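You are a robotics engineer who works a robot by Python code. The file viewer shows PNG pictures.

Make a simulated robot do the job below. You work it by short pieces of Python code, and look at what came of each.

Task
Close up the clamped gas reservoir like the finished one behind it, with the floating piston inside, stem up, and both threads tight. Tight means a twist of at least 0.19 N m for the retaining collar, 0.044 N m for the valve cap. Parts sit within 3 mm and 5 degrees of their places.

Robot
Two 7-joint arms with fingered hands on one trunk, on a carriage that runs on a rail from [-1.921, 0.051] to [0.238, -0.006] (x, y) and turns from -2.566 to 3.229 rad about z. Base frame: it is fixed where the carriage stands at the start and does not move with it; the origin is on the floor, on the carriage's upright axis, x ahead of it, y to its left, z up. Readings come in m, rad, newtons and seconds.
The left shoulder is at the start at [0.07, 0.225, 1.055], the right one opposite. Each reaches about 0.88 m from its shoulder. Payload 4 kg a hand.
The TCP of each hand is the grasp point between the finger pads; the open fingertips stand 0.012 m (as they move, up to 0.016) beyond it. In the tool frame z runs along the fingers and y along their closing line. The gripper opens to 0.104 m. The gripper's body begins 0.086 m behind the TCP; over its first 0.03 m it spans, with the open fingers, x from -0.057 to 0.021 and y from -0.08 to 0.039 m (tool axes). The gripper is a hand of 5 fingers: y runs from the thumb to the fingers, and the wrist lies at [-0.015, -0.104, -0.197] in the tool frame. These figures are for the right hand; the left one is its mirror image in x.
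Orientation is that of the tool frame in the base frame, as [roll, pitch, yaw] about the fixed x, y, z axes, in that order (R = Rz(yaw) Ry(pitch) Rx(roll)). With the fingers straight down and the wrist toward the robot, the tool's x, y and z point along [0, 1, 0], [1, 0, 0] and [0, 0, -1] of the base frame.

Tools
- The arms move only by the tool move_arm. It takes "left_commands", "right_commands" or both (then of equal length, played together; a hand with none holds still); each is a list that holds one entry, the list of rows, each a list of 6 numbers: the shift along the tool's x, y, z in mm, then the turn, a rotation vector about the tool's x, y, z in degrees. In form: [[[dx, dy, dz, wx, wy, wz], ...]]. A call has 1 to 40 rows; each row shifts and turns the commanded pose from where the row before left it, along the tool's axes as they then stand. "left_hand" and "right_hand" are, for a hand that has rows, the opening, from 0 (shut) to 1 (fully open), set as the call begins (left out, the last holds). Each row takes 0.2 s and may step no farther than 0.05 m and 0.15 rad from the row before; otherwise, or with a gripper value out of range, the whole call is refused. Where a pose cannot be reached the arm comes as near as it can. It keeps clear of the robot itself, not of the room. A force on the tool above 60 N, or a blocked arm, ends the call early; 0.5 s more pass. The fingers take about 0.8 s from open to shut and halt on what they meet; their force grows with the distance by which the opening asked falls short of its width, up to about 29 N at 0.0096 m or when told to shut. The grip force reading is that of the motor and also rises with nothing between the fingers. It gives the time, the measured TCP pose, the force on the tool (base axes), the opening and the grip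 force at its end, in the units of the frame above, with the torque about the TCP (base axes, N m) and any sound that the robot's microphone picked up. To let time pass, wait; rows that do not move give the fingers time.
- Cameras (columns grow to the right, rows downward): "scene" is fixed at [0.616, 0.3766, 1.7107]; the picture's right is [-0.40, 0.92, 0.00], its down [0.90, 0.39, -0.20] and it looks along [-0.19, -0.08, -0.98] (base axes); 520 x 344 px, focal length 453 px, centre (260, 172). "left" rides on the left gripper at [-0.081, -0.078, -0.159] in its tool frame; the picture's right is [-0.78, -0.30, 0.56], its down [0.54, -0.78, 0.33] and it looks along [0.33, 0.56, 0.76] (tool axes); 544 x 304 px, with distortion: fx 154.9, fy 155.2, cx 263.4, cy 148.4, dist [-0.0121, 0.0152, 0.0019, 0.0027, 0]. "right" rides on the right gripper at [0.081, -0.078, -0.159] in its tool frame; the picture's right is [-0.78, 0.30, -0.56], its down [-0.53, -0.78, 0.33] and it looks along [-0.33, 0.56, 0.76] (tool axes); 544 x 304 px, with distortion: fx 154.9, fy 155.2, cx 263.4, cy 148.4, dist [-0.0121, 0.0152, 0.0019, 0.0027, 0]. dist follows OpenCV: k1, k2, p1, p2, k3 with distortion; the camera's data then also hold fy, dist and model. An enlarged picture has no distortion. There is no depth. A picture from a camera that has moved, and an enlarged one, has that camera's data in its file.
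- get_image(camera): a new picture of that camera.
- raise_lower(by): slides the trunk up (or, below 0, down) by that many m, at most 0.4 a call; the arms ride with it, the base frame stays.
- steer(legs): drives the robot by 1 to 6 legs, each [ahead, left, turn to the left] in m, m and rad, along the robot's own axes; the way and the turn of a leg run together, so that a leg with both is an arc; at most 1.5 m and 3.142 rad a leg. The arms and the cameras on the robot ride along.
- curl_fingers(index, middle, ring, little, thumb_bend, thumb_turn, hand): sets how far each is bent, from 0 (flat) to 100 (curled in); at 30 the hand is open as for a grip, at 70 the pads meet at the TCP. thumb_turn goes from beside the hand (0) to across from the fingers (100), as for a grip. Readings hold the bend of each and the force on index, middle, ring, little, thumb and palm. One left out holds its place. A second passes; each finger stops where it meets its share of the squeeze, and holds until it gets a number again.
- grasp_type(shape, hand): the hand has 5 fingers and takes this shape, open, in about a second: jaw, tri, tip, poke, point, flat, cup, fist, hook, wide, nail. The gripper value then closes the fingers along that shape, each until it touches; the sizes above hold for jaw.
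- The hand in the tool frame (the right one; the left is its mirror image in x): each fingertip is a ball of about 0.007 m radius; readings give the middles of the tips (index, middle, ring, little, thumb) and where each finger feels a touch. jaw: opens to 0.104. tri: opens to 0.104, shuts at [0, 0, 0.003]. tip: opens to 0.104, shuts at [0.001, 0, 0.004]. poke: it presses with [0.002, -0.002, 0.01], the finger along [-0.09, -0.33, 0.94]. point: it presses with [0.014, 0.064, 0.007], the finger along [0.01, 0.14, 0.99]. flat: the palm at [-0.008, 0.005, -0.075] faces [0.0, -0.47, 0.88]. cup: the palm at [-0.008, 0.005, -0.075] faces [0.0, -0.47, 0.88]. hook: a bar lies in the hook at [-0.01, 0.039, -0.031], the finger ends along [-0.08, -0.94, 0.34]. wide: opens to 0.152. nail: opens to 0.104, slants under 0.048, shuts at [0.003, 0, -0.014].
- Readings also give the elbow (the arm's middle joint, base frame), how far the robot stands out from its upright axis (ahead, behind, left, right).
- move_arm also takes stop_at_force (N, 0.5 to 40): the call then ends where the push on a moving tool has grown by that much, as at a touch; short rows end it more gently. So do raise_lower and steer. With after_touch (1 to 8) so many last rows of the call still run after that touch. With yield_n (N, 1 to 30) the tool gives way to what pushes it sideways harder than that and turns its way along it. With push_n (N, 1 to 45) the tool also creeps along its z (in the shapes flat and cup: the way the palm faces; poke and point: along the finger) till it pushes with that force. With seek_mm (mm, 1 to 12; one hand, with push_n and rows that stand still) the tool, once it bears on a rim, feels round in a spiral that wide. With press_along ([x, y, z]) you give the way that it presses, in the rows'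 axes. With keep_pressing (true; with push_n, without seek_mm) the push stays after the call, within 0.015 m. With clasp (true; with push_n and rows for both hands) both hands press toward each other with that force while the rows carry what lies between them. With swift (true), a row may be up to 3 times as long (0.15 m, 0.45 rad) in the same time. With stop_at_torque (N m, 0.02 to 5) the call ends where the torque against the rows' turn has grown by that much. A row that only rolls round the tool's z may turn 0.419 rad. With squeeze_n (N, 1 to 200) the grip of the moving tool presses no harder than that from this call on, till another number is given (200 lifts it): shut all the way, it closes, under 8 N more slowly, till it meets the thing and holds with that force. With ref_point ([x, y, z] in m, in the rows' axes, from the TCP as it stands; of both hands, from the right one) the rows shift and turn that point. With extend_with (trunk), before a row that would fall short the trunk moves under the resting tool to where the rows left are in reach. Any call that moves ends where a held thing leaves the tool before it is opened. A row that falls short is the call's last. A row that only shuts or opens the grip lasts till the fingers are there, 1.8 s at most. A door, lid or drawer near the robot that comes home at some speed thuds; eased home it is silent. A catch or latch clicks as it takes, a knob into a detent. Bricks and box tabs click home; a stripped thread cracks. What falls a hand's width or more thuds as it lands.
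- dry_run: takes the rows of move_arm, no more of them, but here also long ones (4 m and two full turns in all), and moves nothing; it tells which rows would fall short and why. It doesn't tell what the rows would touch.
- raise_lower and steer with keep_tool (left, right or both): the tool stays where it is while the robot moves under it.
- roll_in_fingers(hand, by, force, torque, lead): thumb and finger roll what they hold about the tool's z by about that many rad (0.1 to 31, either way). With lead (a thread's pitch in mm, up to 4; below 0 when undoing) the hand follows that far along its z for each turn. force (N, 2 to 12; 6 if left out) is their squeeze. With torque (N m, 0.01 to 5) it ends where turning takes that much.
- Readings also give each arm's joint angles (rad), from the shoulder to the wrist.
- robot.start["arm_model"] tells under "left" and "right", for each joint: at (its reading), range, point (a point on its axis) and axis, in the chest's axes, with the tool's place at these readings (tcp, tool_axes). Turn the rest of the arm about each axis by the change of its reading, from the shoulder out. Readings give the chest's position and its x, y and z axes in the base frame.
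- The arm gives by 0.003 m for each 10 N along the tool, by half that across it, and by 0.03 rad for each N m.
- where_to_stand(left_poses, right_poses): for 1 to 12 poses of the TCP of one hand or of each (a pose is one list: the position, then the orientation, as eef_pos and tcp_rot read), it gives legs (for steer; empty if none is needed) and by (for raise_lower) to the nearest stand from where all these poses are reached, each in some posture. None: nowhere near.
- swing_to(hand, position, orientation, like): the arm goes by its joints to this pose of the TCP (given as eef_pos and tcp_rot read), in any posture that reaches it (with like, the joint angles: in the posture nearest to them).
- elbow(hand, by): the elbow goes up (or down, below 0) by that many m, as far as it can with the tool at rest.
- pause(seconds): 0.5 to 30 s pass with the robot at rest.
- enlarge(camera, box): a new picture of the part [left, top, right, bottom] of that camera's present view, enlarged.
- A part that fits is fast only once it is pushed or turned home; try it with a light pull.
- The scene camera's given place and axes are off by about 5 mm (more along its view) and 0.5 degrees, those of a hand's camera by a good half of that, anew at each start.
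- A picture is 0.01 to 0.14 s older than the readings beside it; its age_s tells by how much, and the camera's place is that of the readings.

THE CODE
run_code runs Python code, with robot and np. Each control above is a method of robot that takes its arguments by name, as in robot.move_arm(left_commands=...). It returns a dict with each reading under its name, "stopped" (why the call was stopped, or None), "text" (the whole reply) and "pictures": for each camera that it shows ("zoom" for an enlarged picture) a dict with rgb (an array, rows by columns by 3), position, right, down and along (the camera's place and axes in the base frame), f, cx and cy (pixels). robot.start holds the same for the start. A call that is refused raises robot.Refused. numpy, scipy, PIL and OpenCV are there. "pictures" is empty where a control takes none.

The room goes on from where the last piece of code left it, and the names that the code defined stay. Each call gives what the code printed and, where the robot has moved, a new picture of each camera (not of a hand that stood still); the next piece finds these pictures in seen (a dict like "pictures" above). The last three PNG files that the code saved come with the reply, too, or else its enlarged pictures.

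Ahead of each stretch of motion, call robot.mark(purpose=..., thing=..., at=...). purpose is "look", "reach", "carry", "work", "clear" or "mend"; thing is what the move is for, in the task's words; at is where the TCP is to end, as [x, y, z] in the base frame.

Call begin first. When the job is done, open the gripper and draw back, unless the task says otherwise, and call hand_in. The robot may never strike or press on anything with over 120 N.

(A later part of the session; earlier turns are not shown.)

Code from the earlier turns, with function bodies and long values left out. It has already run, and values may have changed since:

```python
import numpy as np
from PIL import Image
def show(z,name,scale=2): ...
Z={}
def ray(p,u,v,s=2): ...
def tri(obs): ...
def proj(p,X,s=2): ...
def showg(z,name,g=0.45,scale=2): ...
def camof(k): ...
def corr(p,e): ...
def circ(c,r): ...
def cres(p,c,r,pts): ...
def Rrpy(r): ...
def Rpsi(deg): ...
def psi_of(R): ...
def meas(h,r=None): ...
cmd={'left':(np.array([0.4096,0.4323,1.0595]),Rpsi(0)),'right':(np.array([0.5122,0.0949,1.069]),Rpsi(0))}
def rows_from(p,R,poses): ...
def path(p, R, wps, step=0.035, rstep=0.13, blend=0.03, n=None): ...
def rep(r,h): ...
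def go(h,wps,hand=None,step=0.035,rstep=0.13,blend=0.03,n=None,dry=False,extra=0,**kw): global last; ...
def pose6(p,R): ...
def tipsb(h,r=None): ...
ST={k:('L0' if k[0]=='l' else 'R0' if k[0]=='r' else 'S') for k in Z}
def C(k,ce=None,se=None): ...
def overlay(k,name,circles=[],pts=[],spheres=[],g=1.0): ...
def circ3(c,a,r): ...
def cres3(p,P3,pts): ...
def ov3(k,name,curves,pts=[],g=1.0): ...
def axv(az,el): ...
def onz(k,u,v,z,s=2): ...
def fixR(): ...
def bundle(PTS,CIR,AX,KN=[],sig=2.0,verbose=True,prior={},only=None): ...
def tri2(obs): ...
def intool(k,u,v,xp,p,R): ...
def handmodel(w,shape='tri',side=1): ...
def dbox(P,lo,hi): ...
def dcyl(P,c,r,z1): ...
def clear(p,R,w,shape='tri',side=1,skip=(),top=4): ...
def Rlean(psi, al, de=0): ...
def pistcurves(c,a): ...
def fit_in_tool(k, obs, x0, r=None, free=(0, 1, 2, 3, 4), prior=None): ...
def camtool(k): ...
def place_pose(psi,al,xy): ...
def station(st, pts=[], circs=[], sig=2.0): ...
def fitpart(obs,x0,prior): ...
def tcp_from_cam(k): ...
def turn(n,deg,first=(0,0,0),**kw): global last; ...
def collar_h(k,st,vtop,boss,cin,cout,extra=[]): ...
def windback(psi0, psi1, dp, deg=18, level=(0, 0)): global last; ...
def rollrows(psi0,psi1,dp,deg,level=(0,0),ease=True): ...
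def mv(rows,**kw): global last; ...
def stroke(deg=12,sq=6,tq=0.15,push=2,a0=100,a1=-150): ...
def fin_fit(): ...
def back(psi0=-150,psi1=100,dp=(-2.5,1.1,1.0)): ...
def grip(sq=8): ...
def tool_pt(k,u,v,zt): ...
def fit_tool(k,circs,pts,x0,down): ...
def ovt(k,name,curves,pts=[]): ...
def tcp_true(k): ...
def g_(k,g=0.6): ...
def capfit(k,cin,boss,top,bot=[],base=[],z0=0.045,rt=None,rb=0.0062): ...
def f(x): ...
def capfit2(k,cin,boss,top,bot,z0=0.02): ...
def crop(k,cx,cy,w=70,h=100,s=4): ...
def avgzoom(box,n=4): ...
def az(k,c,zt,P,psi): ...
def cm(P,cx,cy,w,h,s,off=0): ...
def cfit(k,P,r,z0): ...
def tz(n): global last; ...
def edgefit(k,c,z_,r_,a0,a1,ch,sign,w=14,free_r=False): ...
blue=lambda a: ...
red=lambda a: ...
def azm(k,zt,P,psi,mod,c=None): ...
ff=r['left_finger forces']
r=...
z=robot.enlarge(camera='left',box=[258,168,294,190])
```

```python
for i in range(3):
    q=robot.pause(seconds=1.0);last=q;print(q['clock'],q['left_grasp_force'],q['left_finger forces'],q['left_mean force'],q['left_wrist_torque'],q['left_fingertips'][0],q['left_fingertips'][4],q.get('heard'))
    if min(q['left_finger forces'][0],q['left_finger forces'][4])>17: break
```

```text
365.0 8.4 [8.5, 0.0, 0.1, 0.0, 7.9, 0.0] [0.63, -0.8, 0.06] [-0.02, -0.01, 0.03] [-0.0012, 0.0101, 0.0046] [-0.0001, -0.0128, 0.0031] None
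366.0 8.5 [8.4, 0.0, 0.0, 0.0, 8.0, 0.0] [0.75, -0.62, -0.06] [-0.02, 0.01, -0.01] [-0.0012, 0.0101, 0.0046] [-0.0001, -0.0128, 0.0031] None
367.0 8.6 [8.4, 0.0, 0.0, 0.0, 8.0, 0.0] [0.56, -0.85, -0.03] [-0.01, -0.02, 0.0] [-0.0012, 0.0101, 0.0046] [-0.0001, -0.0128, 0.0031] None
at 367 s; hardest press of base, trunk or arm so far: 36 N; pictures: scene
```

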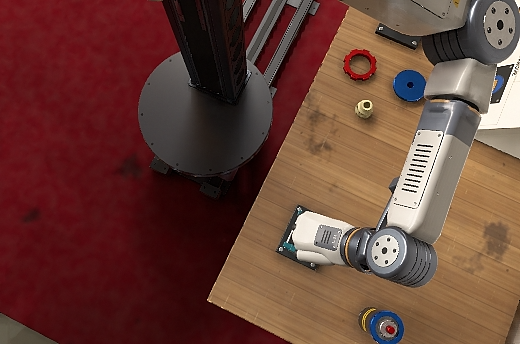

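```python
r=mv([[0]*6]*6,left_hand=0.03,squeeze_n=200)
print(r['left_fingertips'])
z=robot.enlarge(camera='left',box=[258,168,294,190]); Z['l113']=showg(z,'l113.png',g=0.6); ST['l113']=r
```

```text
t 368.6 stopped None left pos [0.5209 0.4357 0.8929] psi -84.6 z [ 0.005  0.003 -1.   ] cmd-meas [0. 0. 0.]
  F [1.4, -1.6, -0.1] T [-0.03, -0.02, -0.02] open 0.0079 grip 10.7 ff [9.9, 0.0, 0.1, 0.0, 9.1, 0.0] q [-0.539, 0.984, 0.389, 1.754, 1.686, -1.45, -1.609]
   left_mean force : [0.96, -0.83, 0.08]
   left_touch : [[-0.0009, 0.0051, 0.0039], None, None, None, [-0.0002, -0.0085, 0.0018]]
   right_mean force : [0.01, -0.09, -0.05]
   left joints allow a turn about the tool's z of : [2.094, -3.316]
   hardest press of base, trunk or arm so far : 36 N
   stops so far : 2
  elbow [0.2082, 0.5062, 1.1358]
[[-0.0012, 0.0101, 0.0046], [0.0082, -0.0015, -0.059], [0.0255, -0.0038, -0.0647], [0.0369, -0.0056, -0.0714], [-0.0001, -0.0128, 0.0031]]
at 369 s; hardest press of base, trunk or arm so far: 36 N; pictures: scene, l113.png
```

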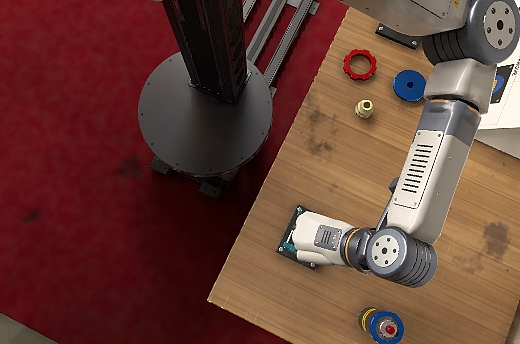

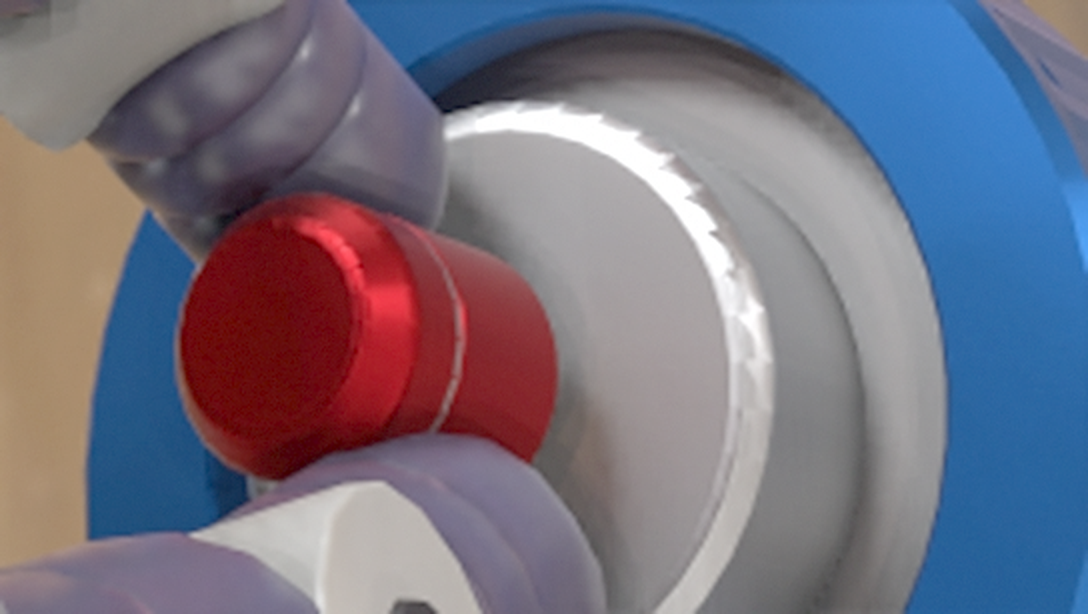

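```python
q=robot.pause(seconds=1.0);last=q;print(q['clock'],q['left_grasp_force'],q['left_finger forces'],q['left_mean force'],q['left_bend'])
if min(q['left_finger forces'][0],q['left_finger forces'][4])<14:
    r=robot.curl_fingers(hand='left',index=72,thumb_bend=70);last=r;rep(r,'left');print(r['left_fingertips'],r['left_bend'],r['left_shape'])
z=robot.enlarge(camera='left',box=[258,168,294,190]); Z['l114']=showg(z,'l114.png',g=0.6); ST['l114']=r
```

```text
369.6 8.7 [8.5, 0.0, 0.0, 0.0, 8.4, 0.0] [1.18, -0.94, 0.32] [66.0, 100.0, 100.0, 100.0, 66.0, 100.0]
t 370.6 stopped None left pos [0.5213 0.4371 0.8926] psi -84.4 z [ 0.003  0.008 -1.   ] cmd-meas [-0.4 -1.4  0.3]
  F [0.9, 5.3, 0.2] T [0.04, 0.02, 0.03] open 0.0079 grip 9.5 ff [6.9, 0.1, 0.0, 0.0, 12.6, 0.0] q [-0.541, 0.986, 0.393, 1.754, 1.684, -1.45, -1.609]
   left_mean force : [0.86, 1.81, 1.19]
   left_touch : [[-0.0046, 0.0076, 0.0049], None, None, None, [-0.0006, -0.005, 0.0047]]
   right_mean force : [0.2, 0.15, 0.06]
   hardest press of base, trunk or arm so far : 36 N
   stops so far : 2
[[-0.005, 0.0123, 0.0048], [0.0082, -0.0015, -0.059], [0.0255, -0.0038, -0.0647], [0.0369, -0.0056, -0.0714], [0.0018, -0.0099, 0.0055]] [65.0, 100.0, 100.0, 100.0, 70.0, 100.0] fingers
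at 371 s; hardest press of base, trunk or arm so far: 36 N; pictures: scene, l114.png
```

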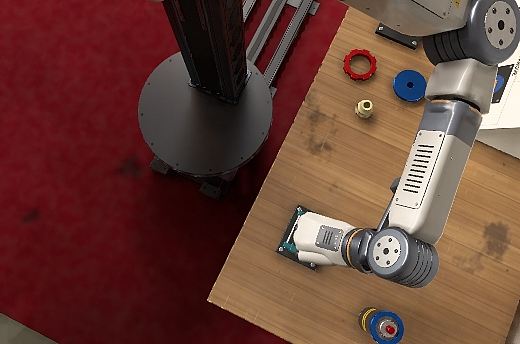

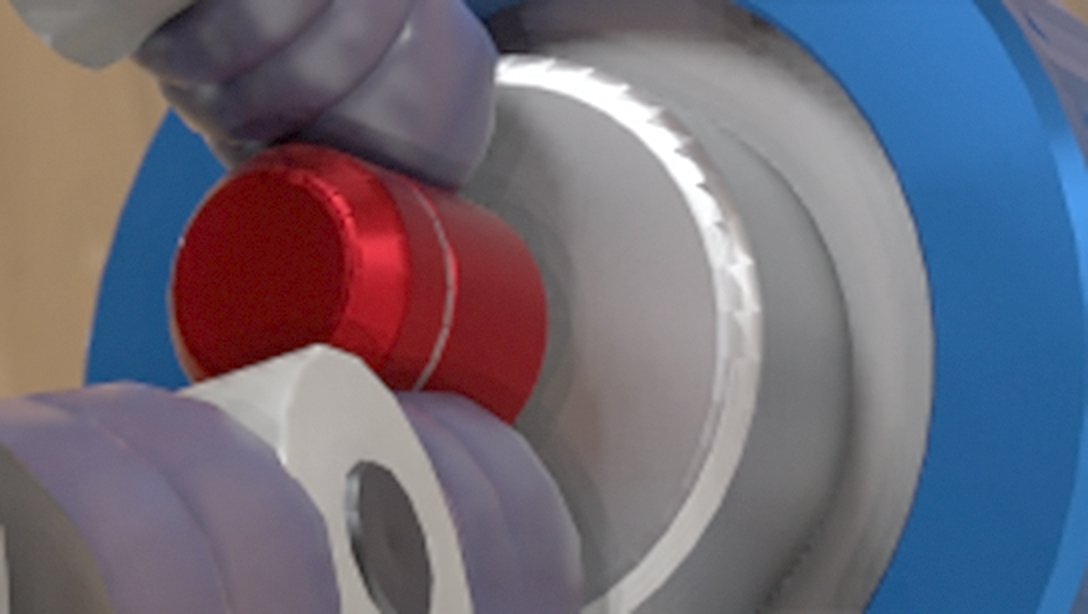

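```python
r=mv([[0,-1,0,0,0,0],[0,-1,0,0,0,0],[0]*6,[0]*6])
T1=tz(10)
z=robot.enlarge(camera='left',box=[258,168,294,190]); Z['l115']=showg(z,'l115.png',g=0.6); ST['l115']=r
```

```text
t 371.5 stopped None left pos [0.5224 0.4371 0.892 ] psi -84.4 z [ 0.004  0.006 -1.   ] cmd-meas [0. 0. 0.]
  F [0.2, 2.6, 1.5] T [-0.01, 0.0, 0.02] open 0.0078 grip 9.4 ff [8.1, 0.0, 0.1, 0.0, 11.2, 0.1] q [-0.539, 0.986, 0.391, 1.747, 1.688, -1.454, -1.613]
   left_mean force : [-0.54, 3.13, 1.31]
   left_touch : [[-0.0042, 0.009, 0.0048], None, None, None, [-0.0009, -0.0045, 0.0049]]
   right_mean force : [0.15, -0.29, -0.1]
   left joints allow a turn about the tool's z of : [2.094, -3.491]
   hardest press of base, trunk or arm so far : 36 N
   stops so far : 2
  elbow [0.2128, 0.506, 1.1351]
Tz [ 0.03  0.03  0.02  0.03  0.02  0.02  0.03 -0.01  0.04  0.04] mean [-0.002  0.009  0.025] se 0.005 F [-0.45  3.26  0.94]
  right Tz [0.01, 0.0, 0.04, -0.01, -0.02, -0.02, 0.02, 0.02, -0.01, 0.01]
   [[-0.0055, 0.0127, 0.0046], [0.0082, -0.0015, -0.059], [0.0255, -0.0038, -0.0647], [0.0369, -0.0056, -0.0714], [0.0007, -0.0092, 0.0037]] [8.0, 0.1, 0.1, 0.1, 11.2, 0.0] [[-0.004, 0.009, 0.0049], None, None, None, [-0.0001, -0.0041, 0.0044]]
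at 377 s; hardest press of base, trunk or arm so far: 36 N; pictures: scene, l115.png
```

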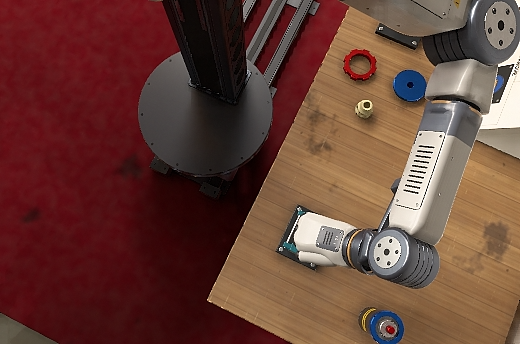

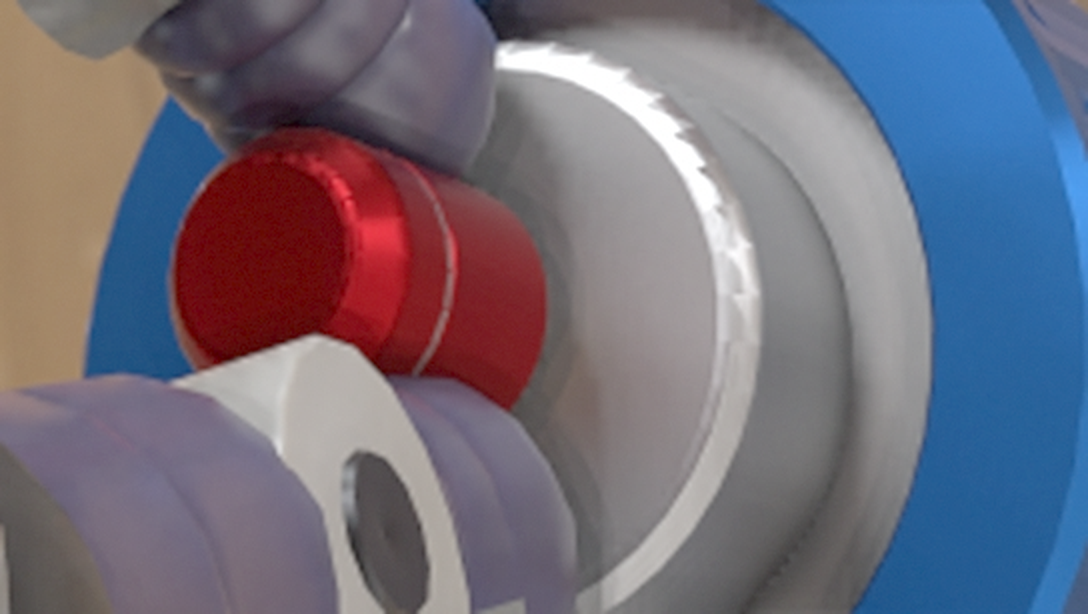

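```python
Z['l116']=avgzoom([258,168,294,190],6)
tops={'l110':(272,325),'l111':(262,336),'l113':(265,332),'l114':(259,282),'l116':(259,266)}
Image.fromarray(np.hstack([crop(k,c[0]+70,c[1]-40,w=80,h=130,s=4) for k,c in tops.items()])).save('cmp.png')
Image.fromarray(np.hstack([crop(k,c[0]+440,c[1]-60,w=80,h=200,s=4) for k,c in tops.items()])).save('cmp2.png')
```

```text
at 377 s; hardest press of base, trunk or arm so far: 36 N; pictures: cmp.png, cmp2.png
```

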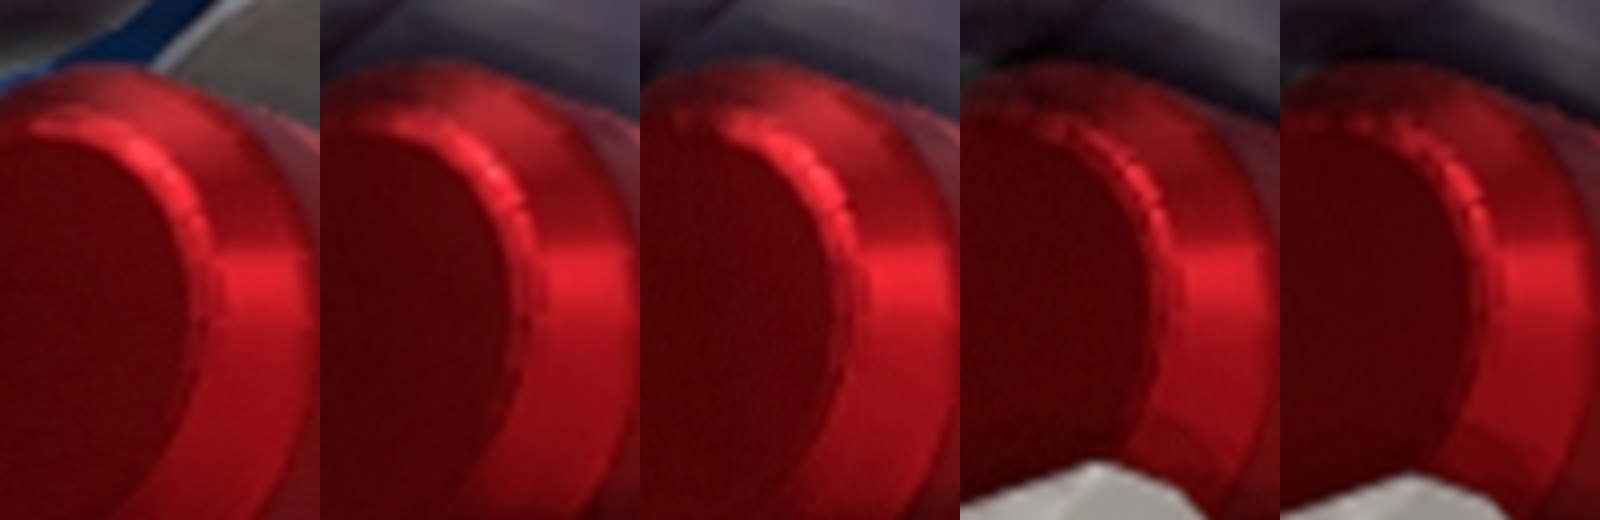

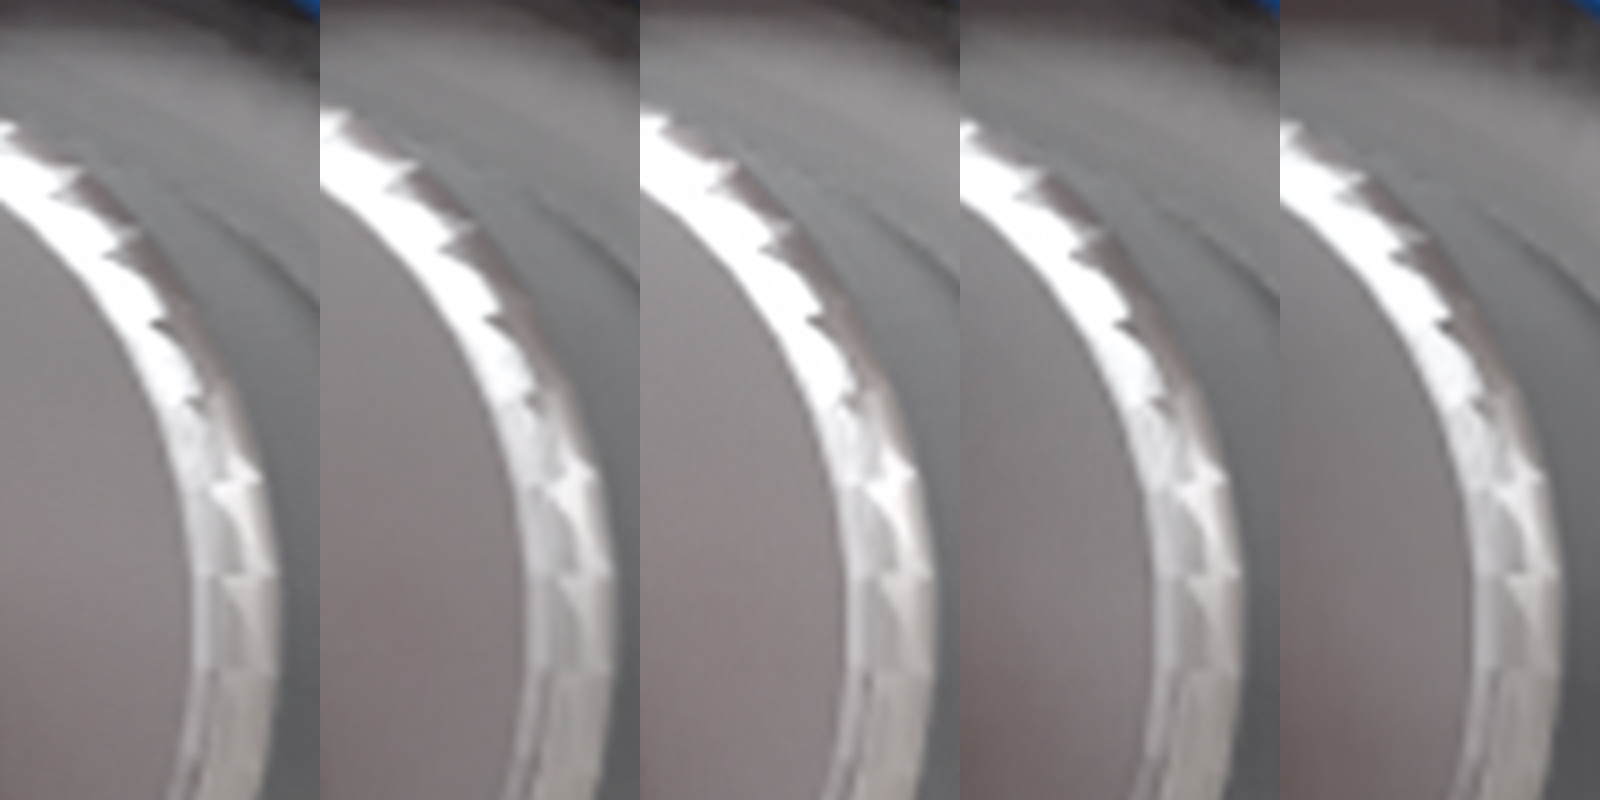

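```python
r=robot.curl_fingers(hand='left',index=76);last=r;rep(r,'left');print(r['left_fingertips'],r['left_bend'],r['left_shape'])
T1=tz(4)
z=robot.enlarge(camera='left',box=[258,168,294,190]); Z['l117']=showg(z,'l117.png',g=0.6); ST['l117']=r
```

```text
t 377.6 stopped None left pos [0.5214 0.4361 0.8909] psi -84.5 z [ 0.004  0.004 -1.   ] cmd-meas [1.  1.  1.1]
  F [-0.9, -2.1, -0.1] T [0.01, -0.02, 0.07] open 0.0081 grip 6.8 ff [7.7, 0.0, 0.0, 0.0, 5.8, 0.0] q [-0.538, 0.986, 0.389, 1.751, 1.688, -1.452, -1.611]
   left_mean force : [-0.39, -1.57, 0.26]
   left_touch : [[-0.0054, 0.0057, 0.003], None, None, None, [0.0012, -0.0059, 0.0017]]
   right_mean force : [0.22, -0.13, 0.1]
   hardest press of base, trunk or arm so far : 36 N
   stops so far : 2
[[-0.0076, 0.0089, 0.0036], [0.0082, -0.0015, -0.059], [0.0255, -0.0038, -0.0647], [0.0369, -0.0056, -0.0714], [0.0026, -0.0117, 0.0016]] [69.0, 100.0, 100.0, 100.0, 65.0, 100.0] fingers
Tz [0.02 0.02 0.05 0.04] mean [-0.012 -0.002  0.032] se 0.008 F [-0.9  -2.42  0.07]
  right Tz [0.02, -0.01, 0.01, 0.0]
   [[-0.0076, 0.0089, 0.0036], [0.0082, -0.0015, -0.059], [0.0255, -0.0038, -0.0647], [0.0369, -0.0056, -0.0714], [0.0026, -0.0117, 0.0016]] [8.0, 0.1, 0.0, 0.0, 5.6, 0.1] [[-0.0061, 0.0046, 0.0031], None, None, None, [0.002, -0.0059, 0.0016]]
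at 380 s; hardest press of base, trunk or arm so far: 36 N; pictures: scene, l117.png
```

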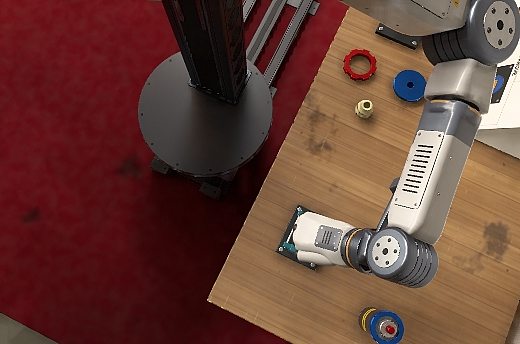

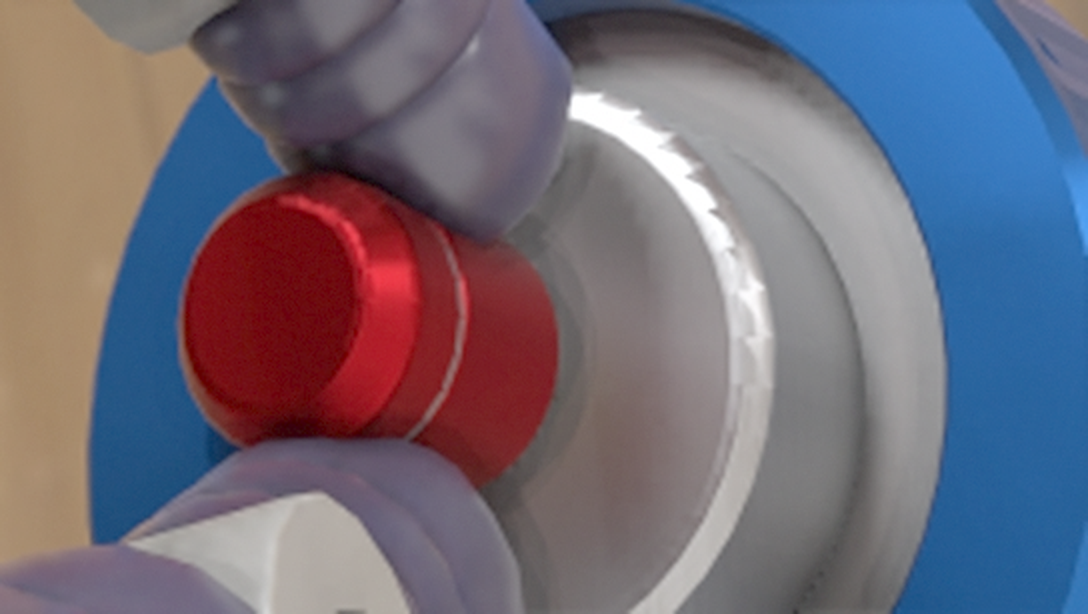

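```python
r=robot.curl_fingers(hand='left',index=76,thumb_bend=71);last=r;rep(r,'left');print(r['left_fingertips'],r['left_bend'],r['left_shape'])
T1=tz(10)
z=robot.enlarge(camera='left',box=[258,168,294,190]); Z['l118']=showg(z,'l118.png',g=0.6); ST['l118']=r
```

```text
t 380.5 stopped None left pos [0.5209 0.436  0.8914] psi -84.5 z [ 0.006  0.005 -1.   ] cmd-meas [1.5 1.1 0.6]
  F [-1.9, -2.5, -0.1] T [-0.01, -0.02, 0.02] open 0.0076 grip 8.3 ff [10.5, 0.0, 0.1, 0.1, 7.3, 0.0] q [-0.539, 0.986, 0.391, 1.752, 1.688, -1.452, -1.611]
   left_mean force : [-1.97, -2.93, 0.61]
   left_touch : [[-0.0054, 0.0056, 0.0028], None, None, None, [0.001, -0.006, 0.0043]]
   right_mean force : [-0.17, 0.05, 0.47]
   hardest press of base, trunk or arm so far : 36 N
   stops so far : 2
[[-0.0063, 0.0087, 0.0029], [0.0082, -0.0015, -0.059], [0.0255, -0.0038, -0.0647], [0.0369, -0.0056, -0.0714], [0.0038, -0.011, 0.0043]] [70.0, 100.0, 100.0, 100.0, 70.0, 100.0] fingers
Tz [ 0.01  0.04  0.02  0.02 -0.01  0.04  0.03  0.   -0.02  0.03] mean [0.024 0.008 0.016] se 0.007 F [-2.2  -2.75  0.46]
  right Tz [0.0, 0.03, -0.06, 0.02, 0.02, -0.01, 0.0, 0.01, 0.01, -0.02]
   [[-0.0063, 0.0087, 0.0029], [0.0082, -0.0015, -0.059], [0.0255, -0.0038, -0.0647], [0.0369, -0.0056, -0.0714], [0.0038, -0.011, 0.0043]] [10.6, 0.0, 0.0, 0.0, 7.3, 0.0] [[-0.0057, 0.005, 0.003], None, None, None, [0.0006, -0.0061, 0.0038]]
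at 386 s; hardest press of base, trunk or arm so far: 36 N; pictures: scene, l118.png
```

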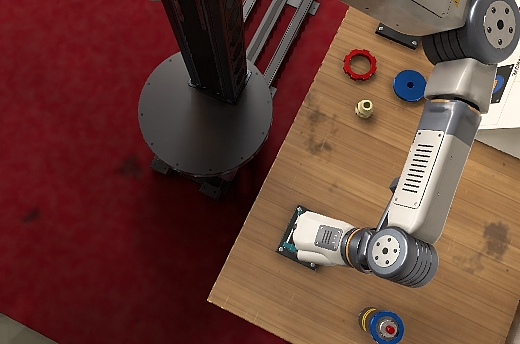

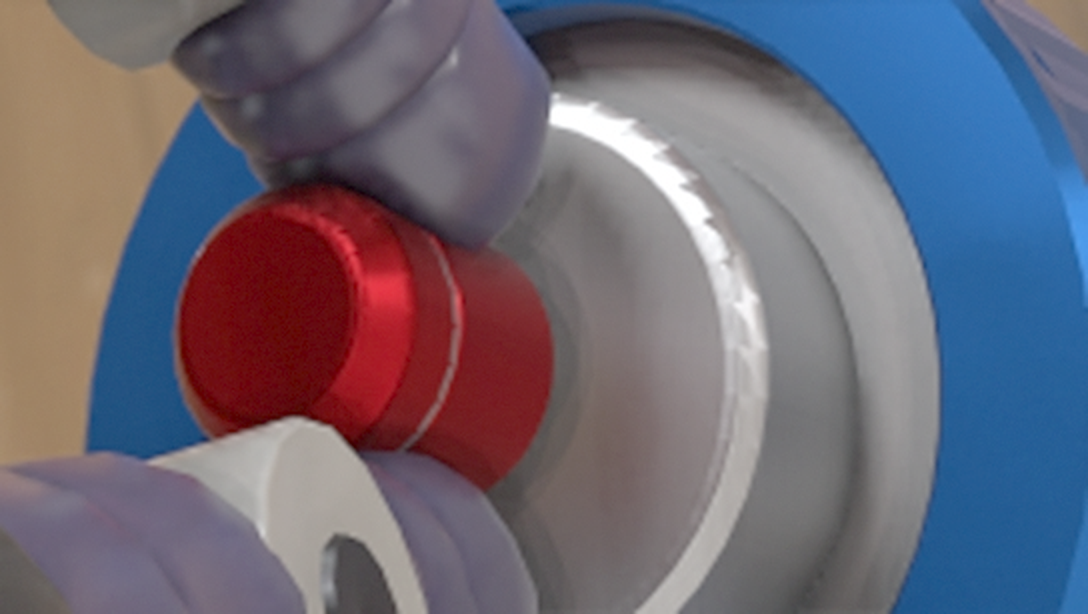

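```python
robot.mark(purpose='look',thing='valve cap',at=[0.521,0.436,0.889])
for i in range(4):
    q=robot.move_arm(left_commands=[[[-0.15,0.2,1.5,0,0,0],[0]*6,[0]*6,[0]*6]]);last=q
    zz=robot.enlarge(camera='left',box=[258,168,294,190]);Z['m%d'%i]=zz['pictures']['zoom']
    print(q['clock'],q['left_eef_pos'],'F',q['left_mean force'],q['left_ft_force'],'ff',q['left_finger forces'],q['left_touch'][0],q['left_touch'][4],q.get('heard'))
    if q['left_mean force'][2]>11: break
cmd['left']=meas('left')
Image.fromarray(np.vstack([np.hstack([g_('l118'),g_('m0')]),np.hstack([g_('m%d'%max(0,i-1)),g_('m%d'%i)])])).save('cmp.png')
```

```text
386.5 [0.5209, 0.4359, 0.891] F [-1.8, -2.65, 1.62] [-2.3, -2.2, 0.9] ff [10.4, 0.0, 0.0, 0.1, 7.6, 0.1] [-0.0052, 0.0049, 0.003] [0.001, -0.0054, 0.0038] None
387.4 [0.521, 0.437, 0.8911] F [-0.96, -2.5, 3.58] [-0.2, -3.0, 3.4] ff [10.3, 0.0, 0.1, 0.0, 7.7, 0.1] [-0.0055, 0.005, 0.0032] [0.0023, -0.0065, 0.0041] None
388.3 [0.5212, 0.4355, 0.8901] F [-1.77, -2.4, 4.5] [-2.3, -2.9, 3.6] ff [10.7, 0.0, 0.0, 0.0, 7.9, 0.0] [-0.0054, 0.0042, 0.0032] [0.0021, -0.0067, 0.0049] None
389.2 [0.5214, 0.4356, 0.8899] F [-3.0, -1.86, 6.57] [-2.4, -1.8, 7.0] ff [11.1, 0.0, 0.1, 0.0, 9.5, 0.0] [-0.0055, 0.004, 0.0025] [0.0022, -0.009, 0.0065] None
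at 389 s; hardest press of base, trunk or arm so far: 36 N; pictures: scene, cmp.png
```

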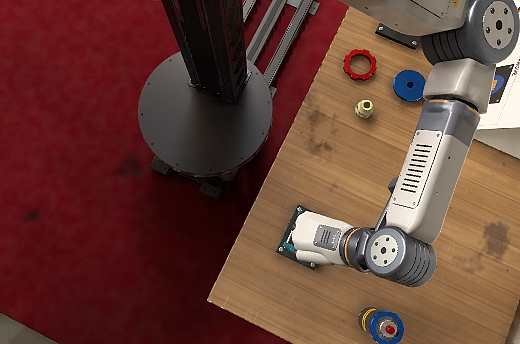

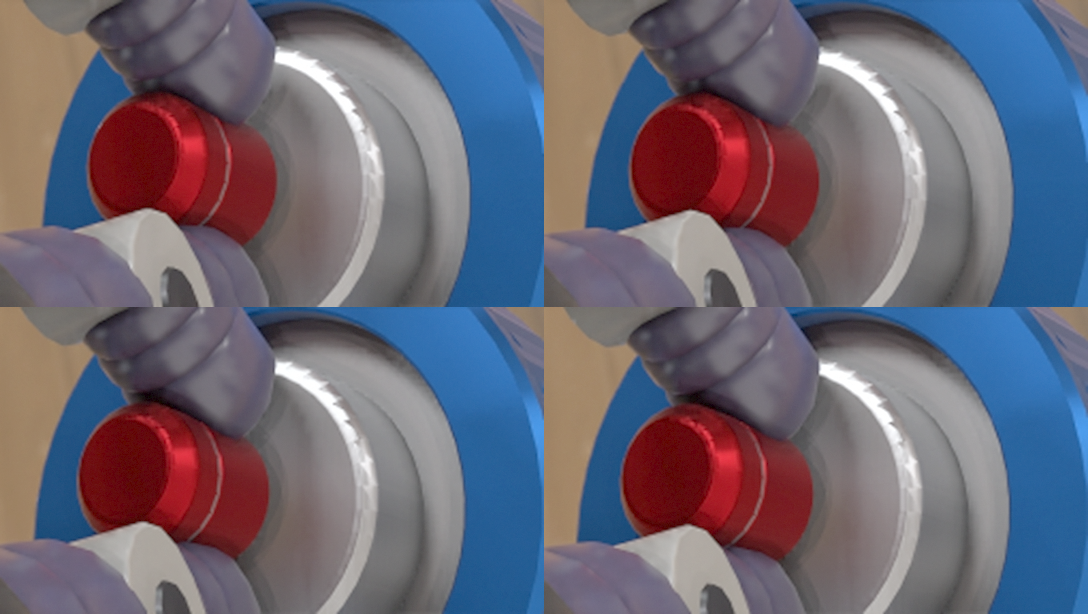

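```python
robot.mark(purpose='mend',thing='valve cap',at=[0.521,0.435,0.894])
r=mv([[0]*6,[0.3,0.5,-4,0,0,0],[0,0.5,-3.5,0,0,0],[0]*6],left_hand=0.22,squeeze_n=18)
print(r['left_fingertips'],r['left_shape'],r['left_bend'])
z=robot.enlarge(camera='left',box=[258,168,294,190]); Z['l119']=showg(z,'l119.png',g=0.6); ST['l119']=r
```

```text
t 390.9 stopped None left pos [0.5196 0.4365 0.8937] psi -84.5 z [ 0.006  0.004 -1.   ] cmd-meas [0. 0. 0.]
  F [1.0, 0.1, -0.4] T [-0.02, -0.03, 0.03] open 0.0232 grip 0.0 ff [0.0, 0.0, 0.0, 0.0, 0.0, 0.0] q [-0.541, 0.984, 0.394, 1.758, 1.686, -1.452, -1.607]
   left joints allow a turn about the tool's z of : [2.094, -3.491]
   hardest press of base, trunk or arm so far : 36 N
   stops so far : 2
  elbow [0.2089, 0.507, 1.1376]
[[0.0003, 0.0189, 0.0034], [0.0094, -0.0044, -0.0464], [0.0249, -0.0074, -0.0564], [0.0357, -0.0081, -0.0622], [0.0002, -0.0205, 0.0029]] tip [60.0, 93.0, 95.0, 96.0, 61.0, 100.0]
at 391 s; hardest press of base, trunk or arm so far: 36 N; pictures: scene, left, l119.png
```

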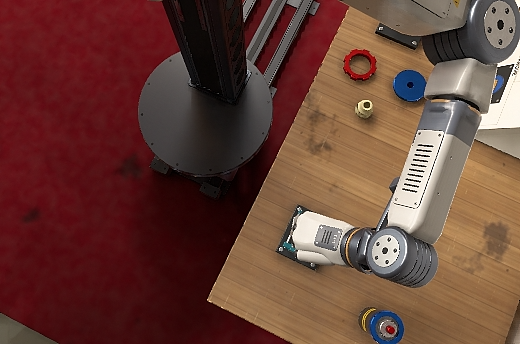

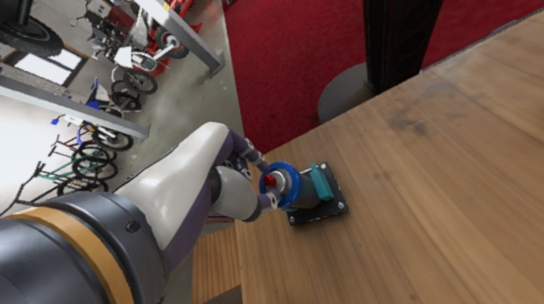

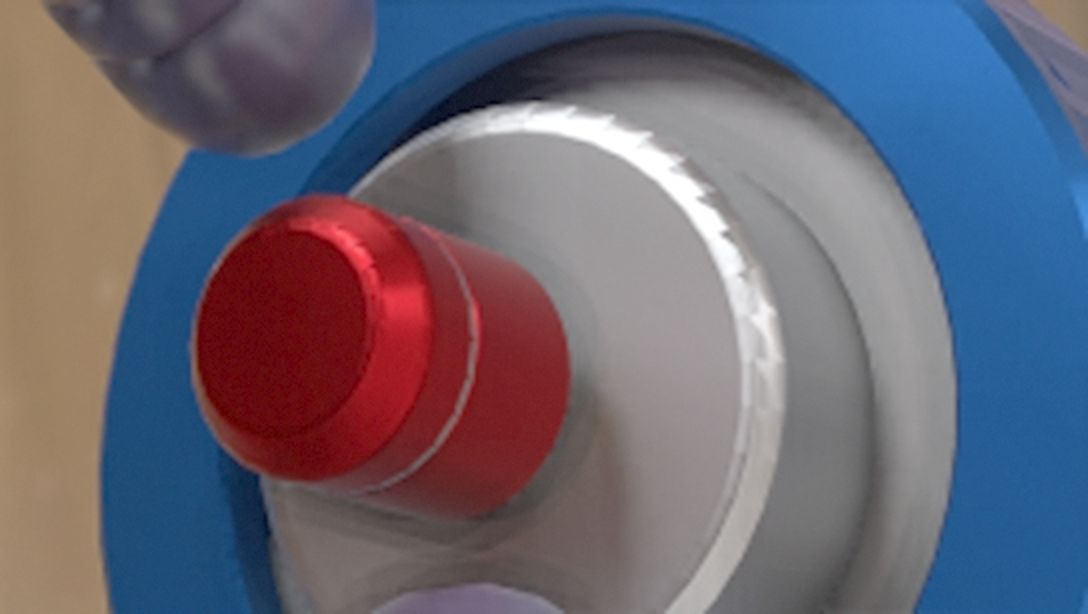

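```python
robot.mark(purpose='work',thing='valve cap',at=[0.5195,0.436,0.8937])
r=mv([[-0.8,0,0,0,0,0]]+[[0]*6]*2,left_hand=0.0,squeeze_n=18)
for i in range(6):
    q=robot.pause(seconds=0.6);last=q;ff=q['left_finger forces'];print(q['clock'],q['left_grasp_force'],ff,q['left_mean force'],q['left_opening'],q['left_fingertips'][0],q['left_fingertips'][4],q['left_touch'][0],q['left_touch'][4],q.get('heard'))
    if min(ff[0],ff[4])>16: break
z=robot.enlarge(camera='left',box=[258,168,294,190]); Z['l120']=showg(z,'l120.png',g=0.6); ST['l120']=q
```

```text
t 392.5 stopped None left pos [0.5195 0.4362 0.8941] psi -84.5 z [ 0.006  0.004 -1.   ] cmd-meas [0. 0. 0.]
  F [1.4, 0.8, -0.8] T [0.0, -0.01, 0.0] open 0.0072 grip 17.8 ff [17.7, 0.1, 0.1, 0.0, 17.4, 0.1] q [-0.545, 0.984, 0.398, 1.761, 1.686, -1.454, -1.604]
   left_mean force : [1.31, -0.14, -0.11]
   left_touch : [[-0.0002, 0.0058, 0.003], None, None, None, [0.0001, -0.007, 0.0021]]
   right_mean force : [0.11, 0.02, -0.04]
   left joints allow a turn about the tool's z of : [2.094, -3.491]
   hardest press of base, trunk or arm so far : 36 N
   stops so far : 2
  elbow [0.2094, 0.5059, 1.1373]
393.1 18.0 [17.8, 0.0, 0.0, 0.0, 17.5, 0.1] [1.26, 0.37, 0.15] 0.0072 [-0.0008, 0.0088, 0.0044] [-0.0007, -0.0123, 0.0031] [-0.001, 0.0058, 0.0029] [-0.0001, -0.0071, 0.0022] None
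at 393 s; hardest press of base, trunk or arm so far: 36 N; pictures: scene, left, l120.png
```

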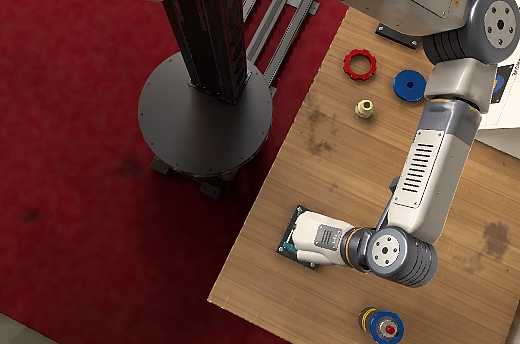

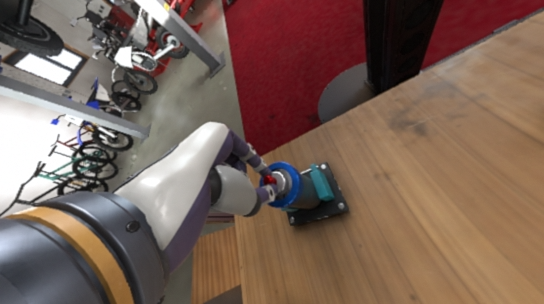

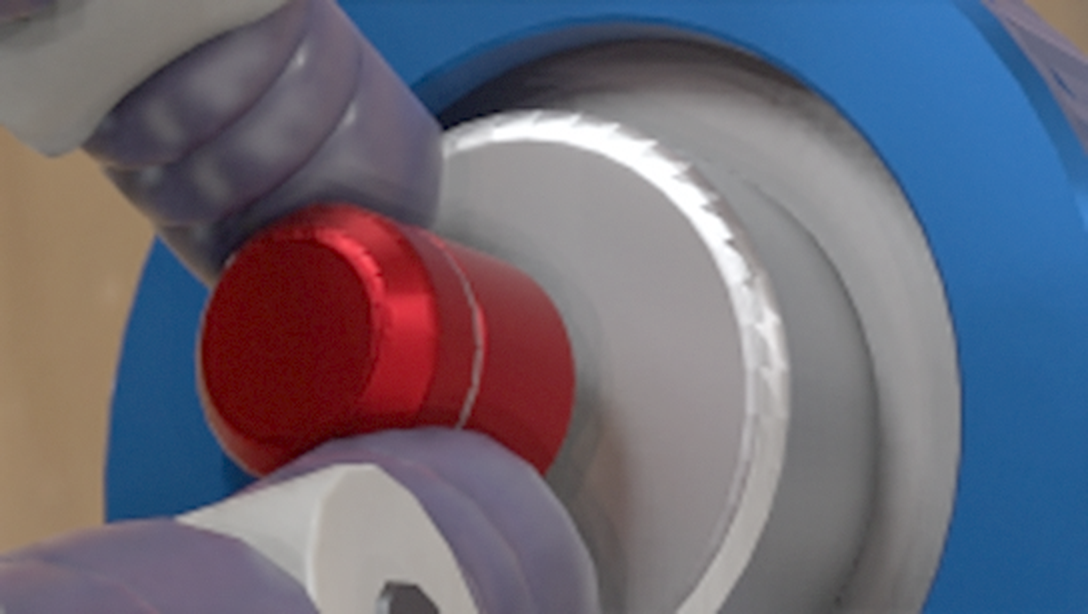

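```python
r=mv([[0,0,0,0,0,1.5]]*10,stop_at_torque=0.06,ref_point=[-0.001,0.001,0.0])
print(r['left_fingertips'])
T1=tz(12)
z=robot.enlarge(camera='left',box=[258,168,294,190]); Z['l121']=showg(z,'l121.png',g=0.6); ST['l121']=r
```

```text
t 395.6 stopped None left pos [0.5151 0.4339 0.8934] psi -99.8 z [-0.005  0.001 -1.   ] cmd-meas [0. 0. 0.]
  F [-11.0, -3.4, -0.1] T [0.03, 0.06, 0.03] open 0.0001 grip 18.1 ff [0.0, 0.0, 0.1, 0.0, 0.0, 0.1] q [-0.447, 1.054, 0.262, 1.716, 1.709, -1.559, -1.791]
   left joints allow a turn about the tool's z of : [1.745, -3.84]
   heard : pop
   hardest press of base, trunk or arm so far : 36 N
   stops so far : 2
  elbow [0.2334, 0.5186, 1.1464]
[[-0.0023, 0.0038, 0.0039], [0.0086, -0.0037, -0.0511], [0.0248, -0.0079, -0.0592], [0.0357, -0.0078, -0.0641], [-0.0072, 0.0017, -0.0002]]
Tz [-0.04 -0.01  0.   -0.03  0.   -0.01 -0.01 -0.02 -0.01 -0.08 -0.02 -0.03] mean [-0.026  0.04  -0.022] se 0.006 F [-1.13e+01 -4.52e+00  1.00e-02]
  right Tz [0.0, 0.01, -0.02, 0.0, 0.03, 0.02, 0.0, -0.01, 0.02, -0.01, 0.01, 0.05]
   [[-0.0023, 0.0038, 0.0039], [0.0076, -0.0017, -0.0577], [0.0252, -0.0053, -0.0648], [0.0374, -0.0062, -0.0706], [-0.0072, 0.0017, -0.0002]] [0.0, 0.0, 0.0, 0.0, 0.0, 0.0] None
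at 402 s; hardest press of base, trunk or arm so far: 36 N; pictures: scene, left, l121.png
```

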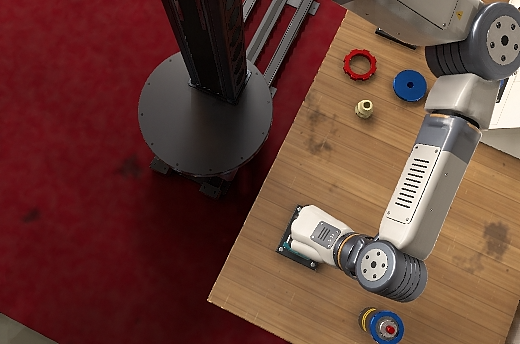

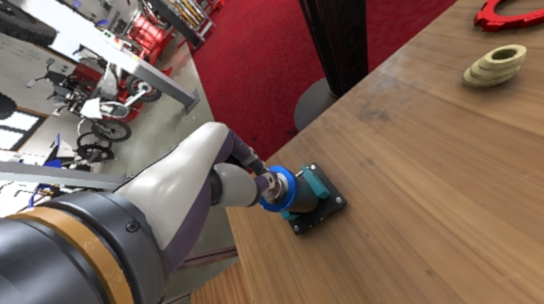

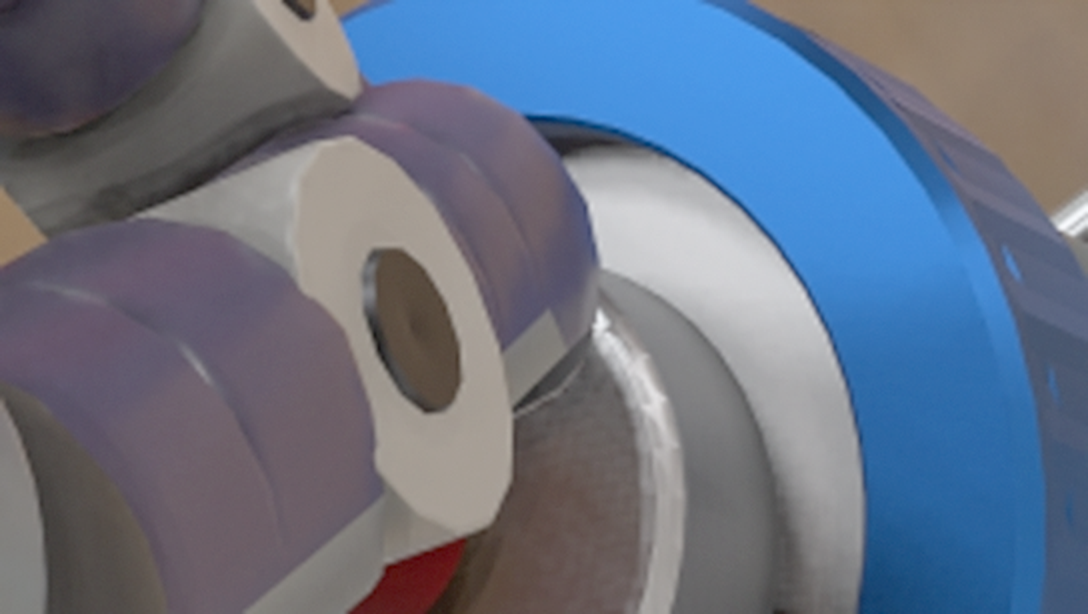

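```python
robot.mark(purpose='mend',thing='valve cap',at=[0.5125,0.433,0.918])
r=mv([[-3,1.8,0,0,0,0],[-3,1.8,0,0,0,0],[0]*6,[0]*6],squeeze_n=4)
print(r['left_fingertips'])
if np.linalg.norm(r['left_mean force'])<3:
    r=mv([[0,0,-6,0,0,0],[0,0,-12,0,0,0],[0,0,-7,0,0,0]])
    print(r['left_fingertips'])
z=robot.enlarge(camera='left',box=[250,160,322,204]); Z['l122']=showg(z,'l122.png',g=0.6); ST['l122']=r
```

```text
t 403.0 stopped None left pos [0.5131 0.4329 0.8933] psi -99.6 z [ 0.004  0.003 -1.   ] cmd-meas [0. 0. 0.]
  F [-2.6, -1.2, 2.4] T [-0.01, 0.03, 0.02] open 0.0001 grip 4.1 ff [0.0, 0.1, 0.0, 0.0, 0.0, 0.1] q [-0.471, 1.049, 0.286, 1.733, 1.705, -1.553, -1.789]
   left_mean force : [-3.14, -1.5, 1.01]
   right_mean force : [-0.06, -0.12, 0.0]
   left joints allow a turn about the tool's z of : [1.92, -3.491]
   hardest press of base, trunk or arm so far : 36 N
   stops so far : 2
  elbow [0.2279, 0.5182, 1.1461]
[[-0.0006, 0.0046, 0.0036], [0.0076, -0.0017, -0.0577], [0.0249, -0.0052, -0.0641], [0.0374, -0.0062, -0.0706], [-0.0056, -0.0014, 0.0007]]
at 403 s; hardest press of base, trunk or arm so far: 36 N; pictures: scene, l122.png
```

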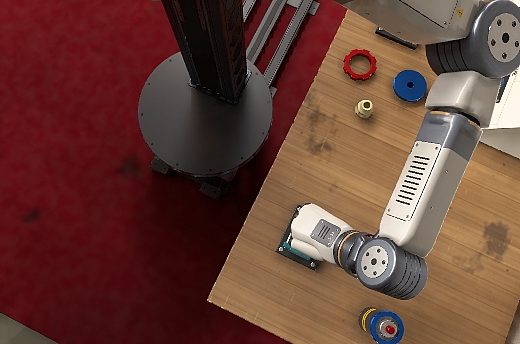

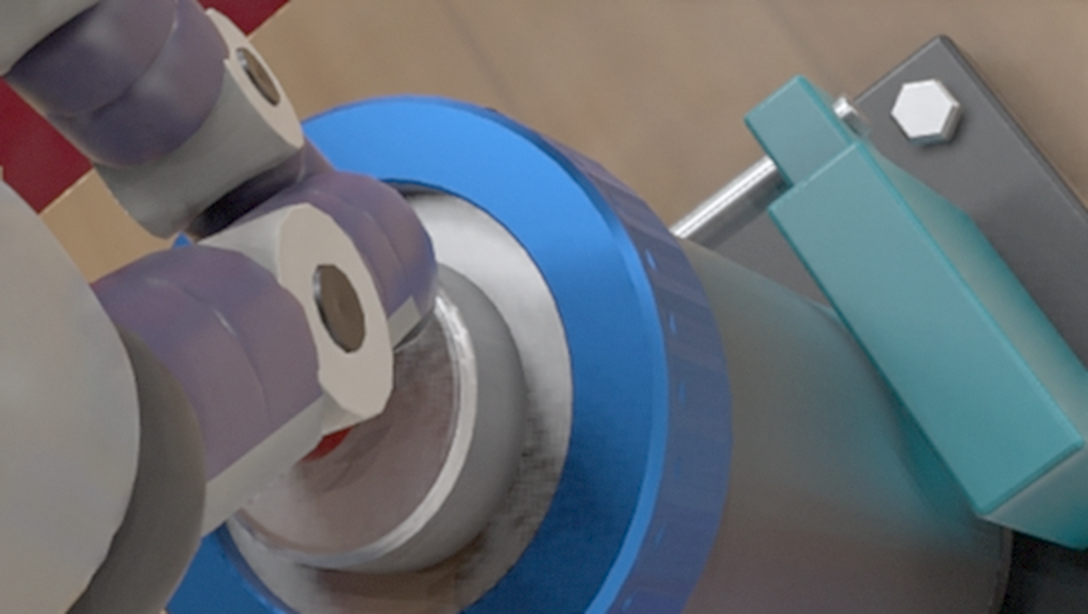

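```python
r=mv([[-3.5,2,0,0,0,0],[-0.5,0.3,-5,0,0,0],[0,0,-12,0,0,0],[0,0,-9,0,0,0]])
print(r['left_fingertips'])
z=robot.enlarge(camera='left',box=[250,160,322,204]); Z['l123']=showg(z,'l123.png',g=0.6); ST['l123']=r
```

```text
t 404.1 stopped stopped in row 3 (left hand): the held thing left the tool; the commanded pose is now the measured one left pos [0.5115 0.4307 0.8964] psi -99.6 z [ 0.006  0.005 -1.   ] cmd-meas [0. 0. 0.]
  F [-2.3, -0.9, 1.2] T [-0.02, -0.05, 0.02] open 0.0001 grip 3.7 ff [0.0, 0.0, 0.0, 0.1, 0.0, 0.0] q [-0.49, 1.045, 0.305, 1.752, 1.703, -1.553, -1.782]
   left joints allow a turn about the tool's z of : [1.92, -3.316]
   hardest press of base, trunk or arm so far : 36 N
   stops so far : 2
   stopped in row 3 (left hand) : the held thing left the tool; the commanded pose is now the measured one
  elbow [0.2242, 0.5161, 1.148]
[[-0.0025, 0.0051, 0.0037], [0.008, -0.0031, -0.0547], [0.0249, -0.0054, -0.0627], [0.0355, -0.0071, -0.0682], [-0.0054, -0.0028, 0.0007]]
at 404 s; hardest press of base, trunk or arm so far: 36 N; pictures: scene, l123.png
```

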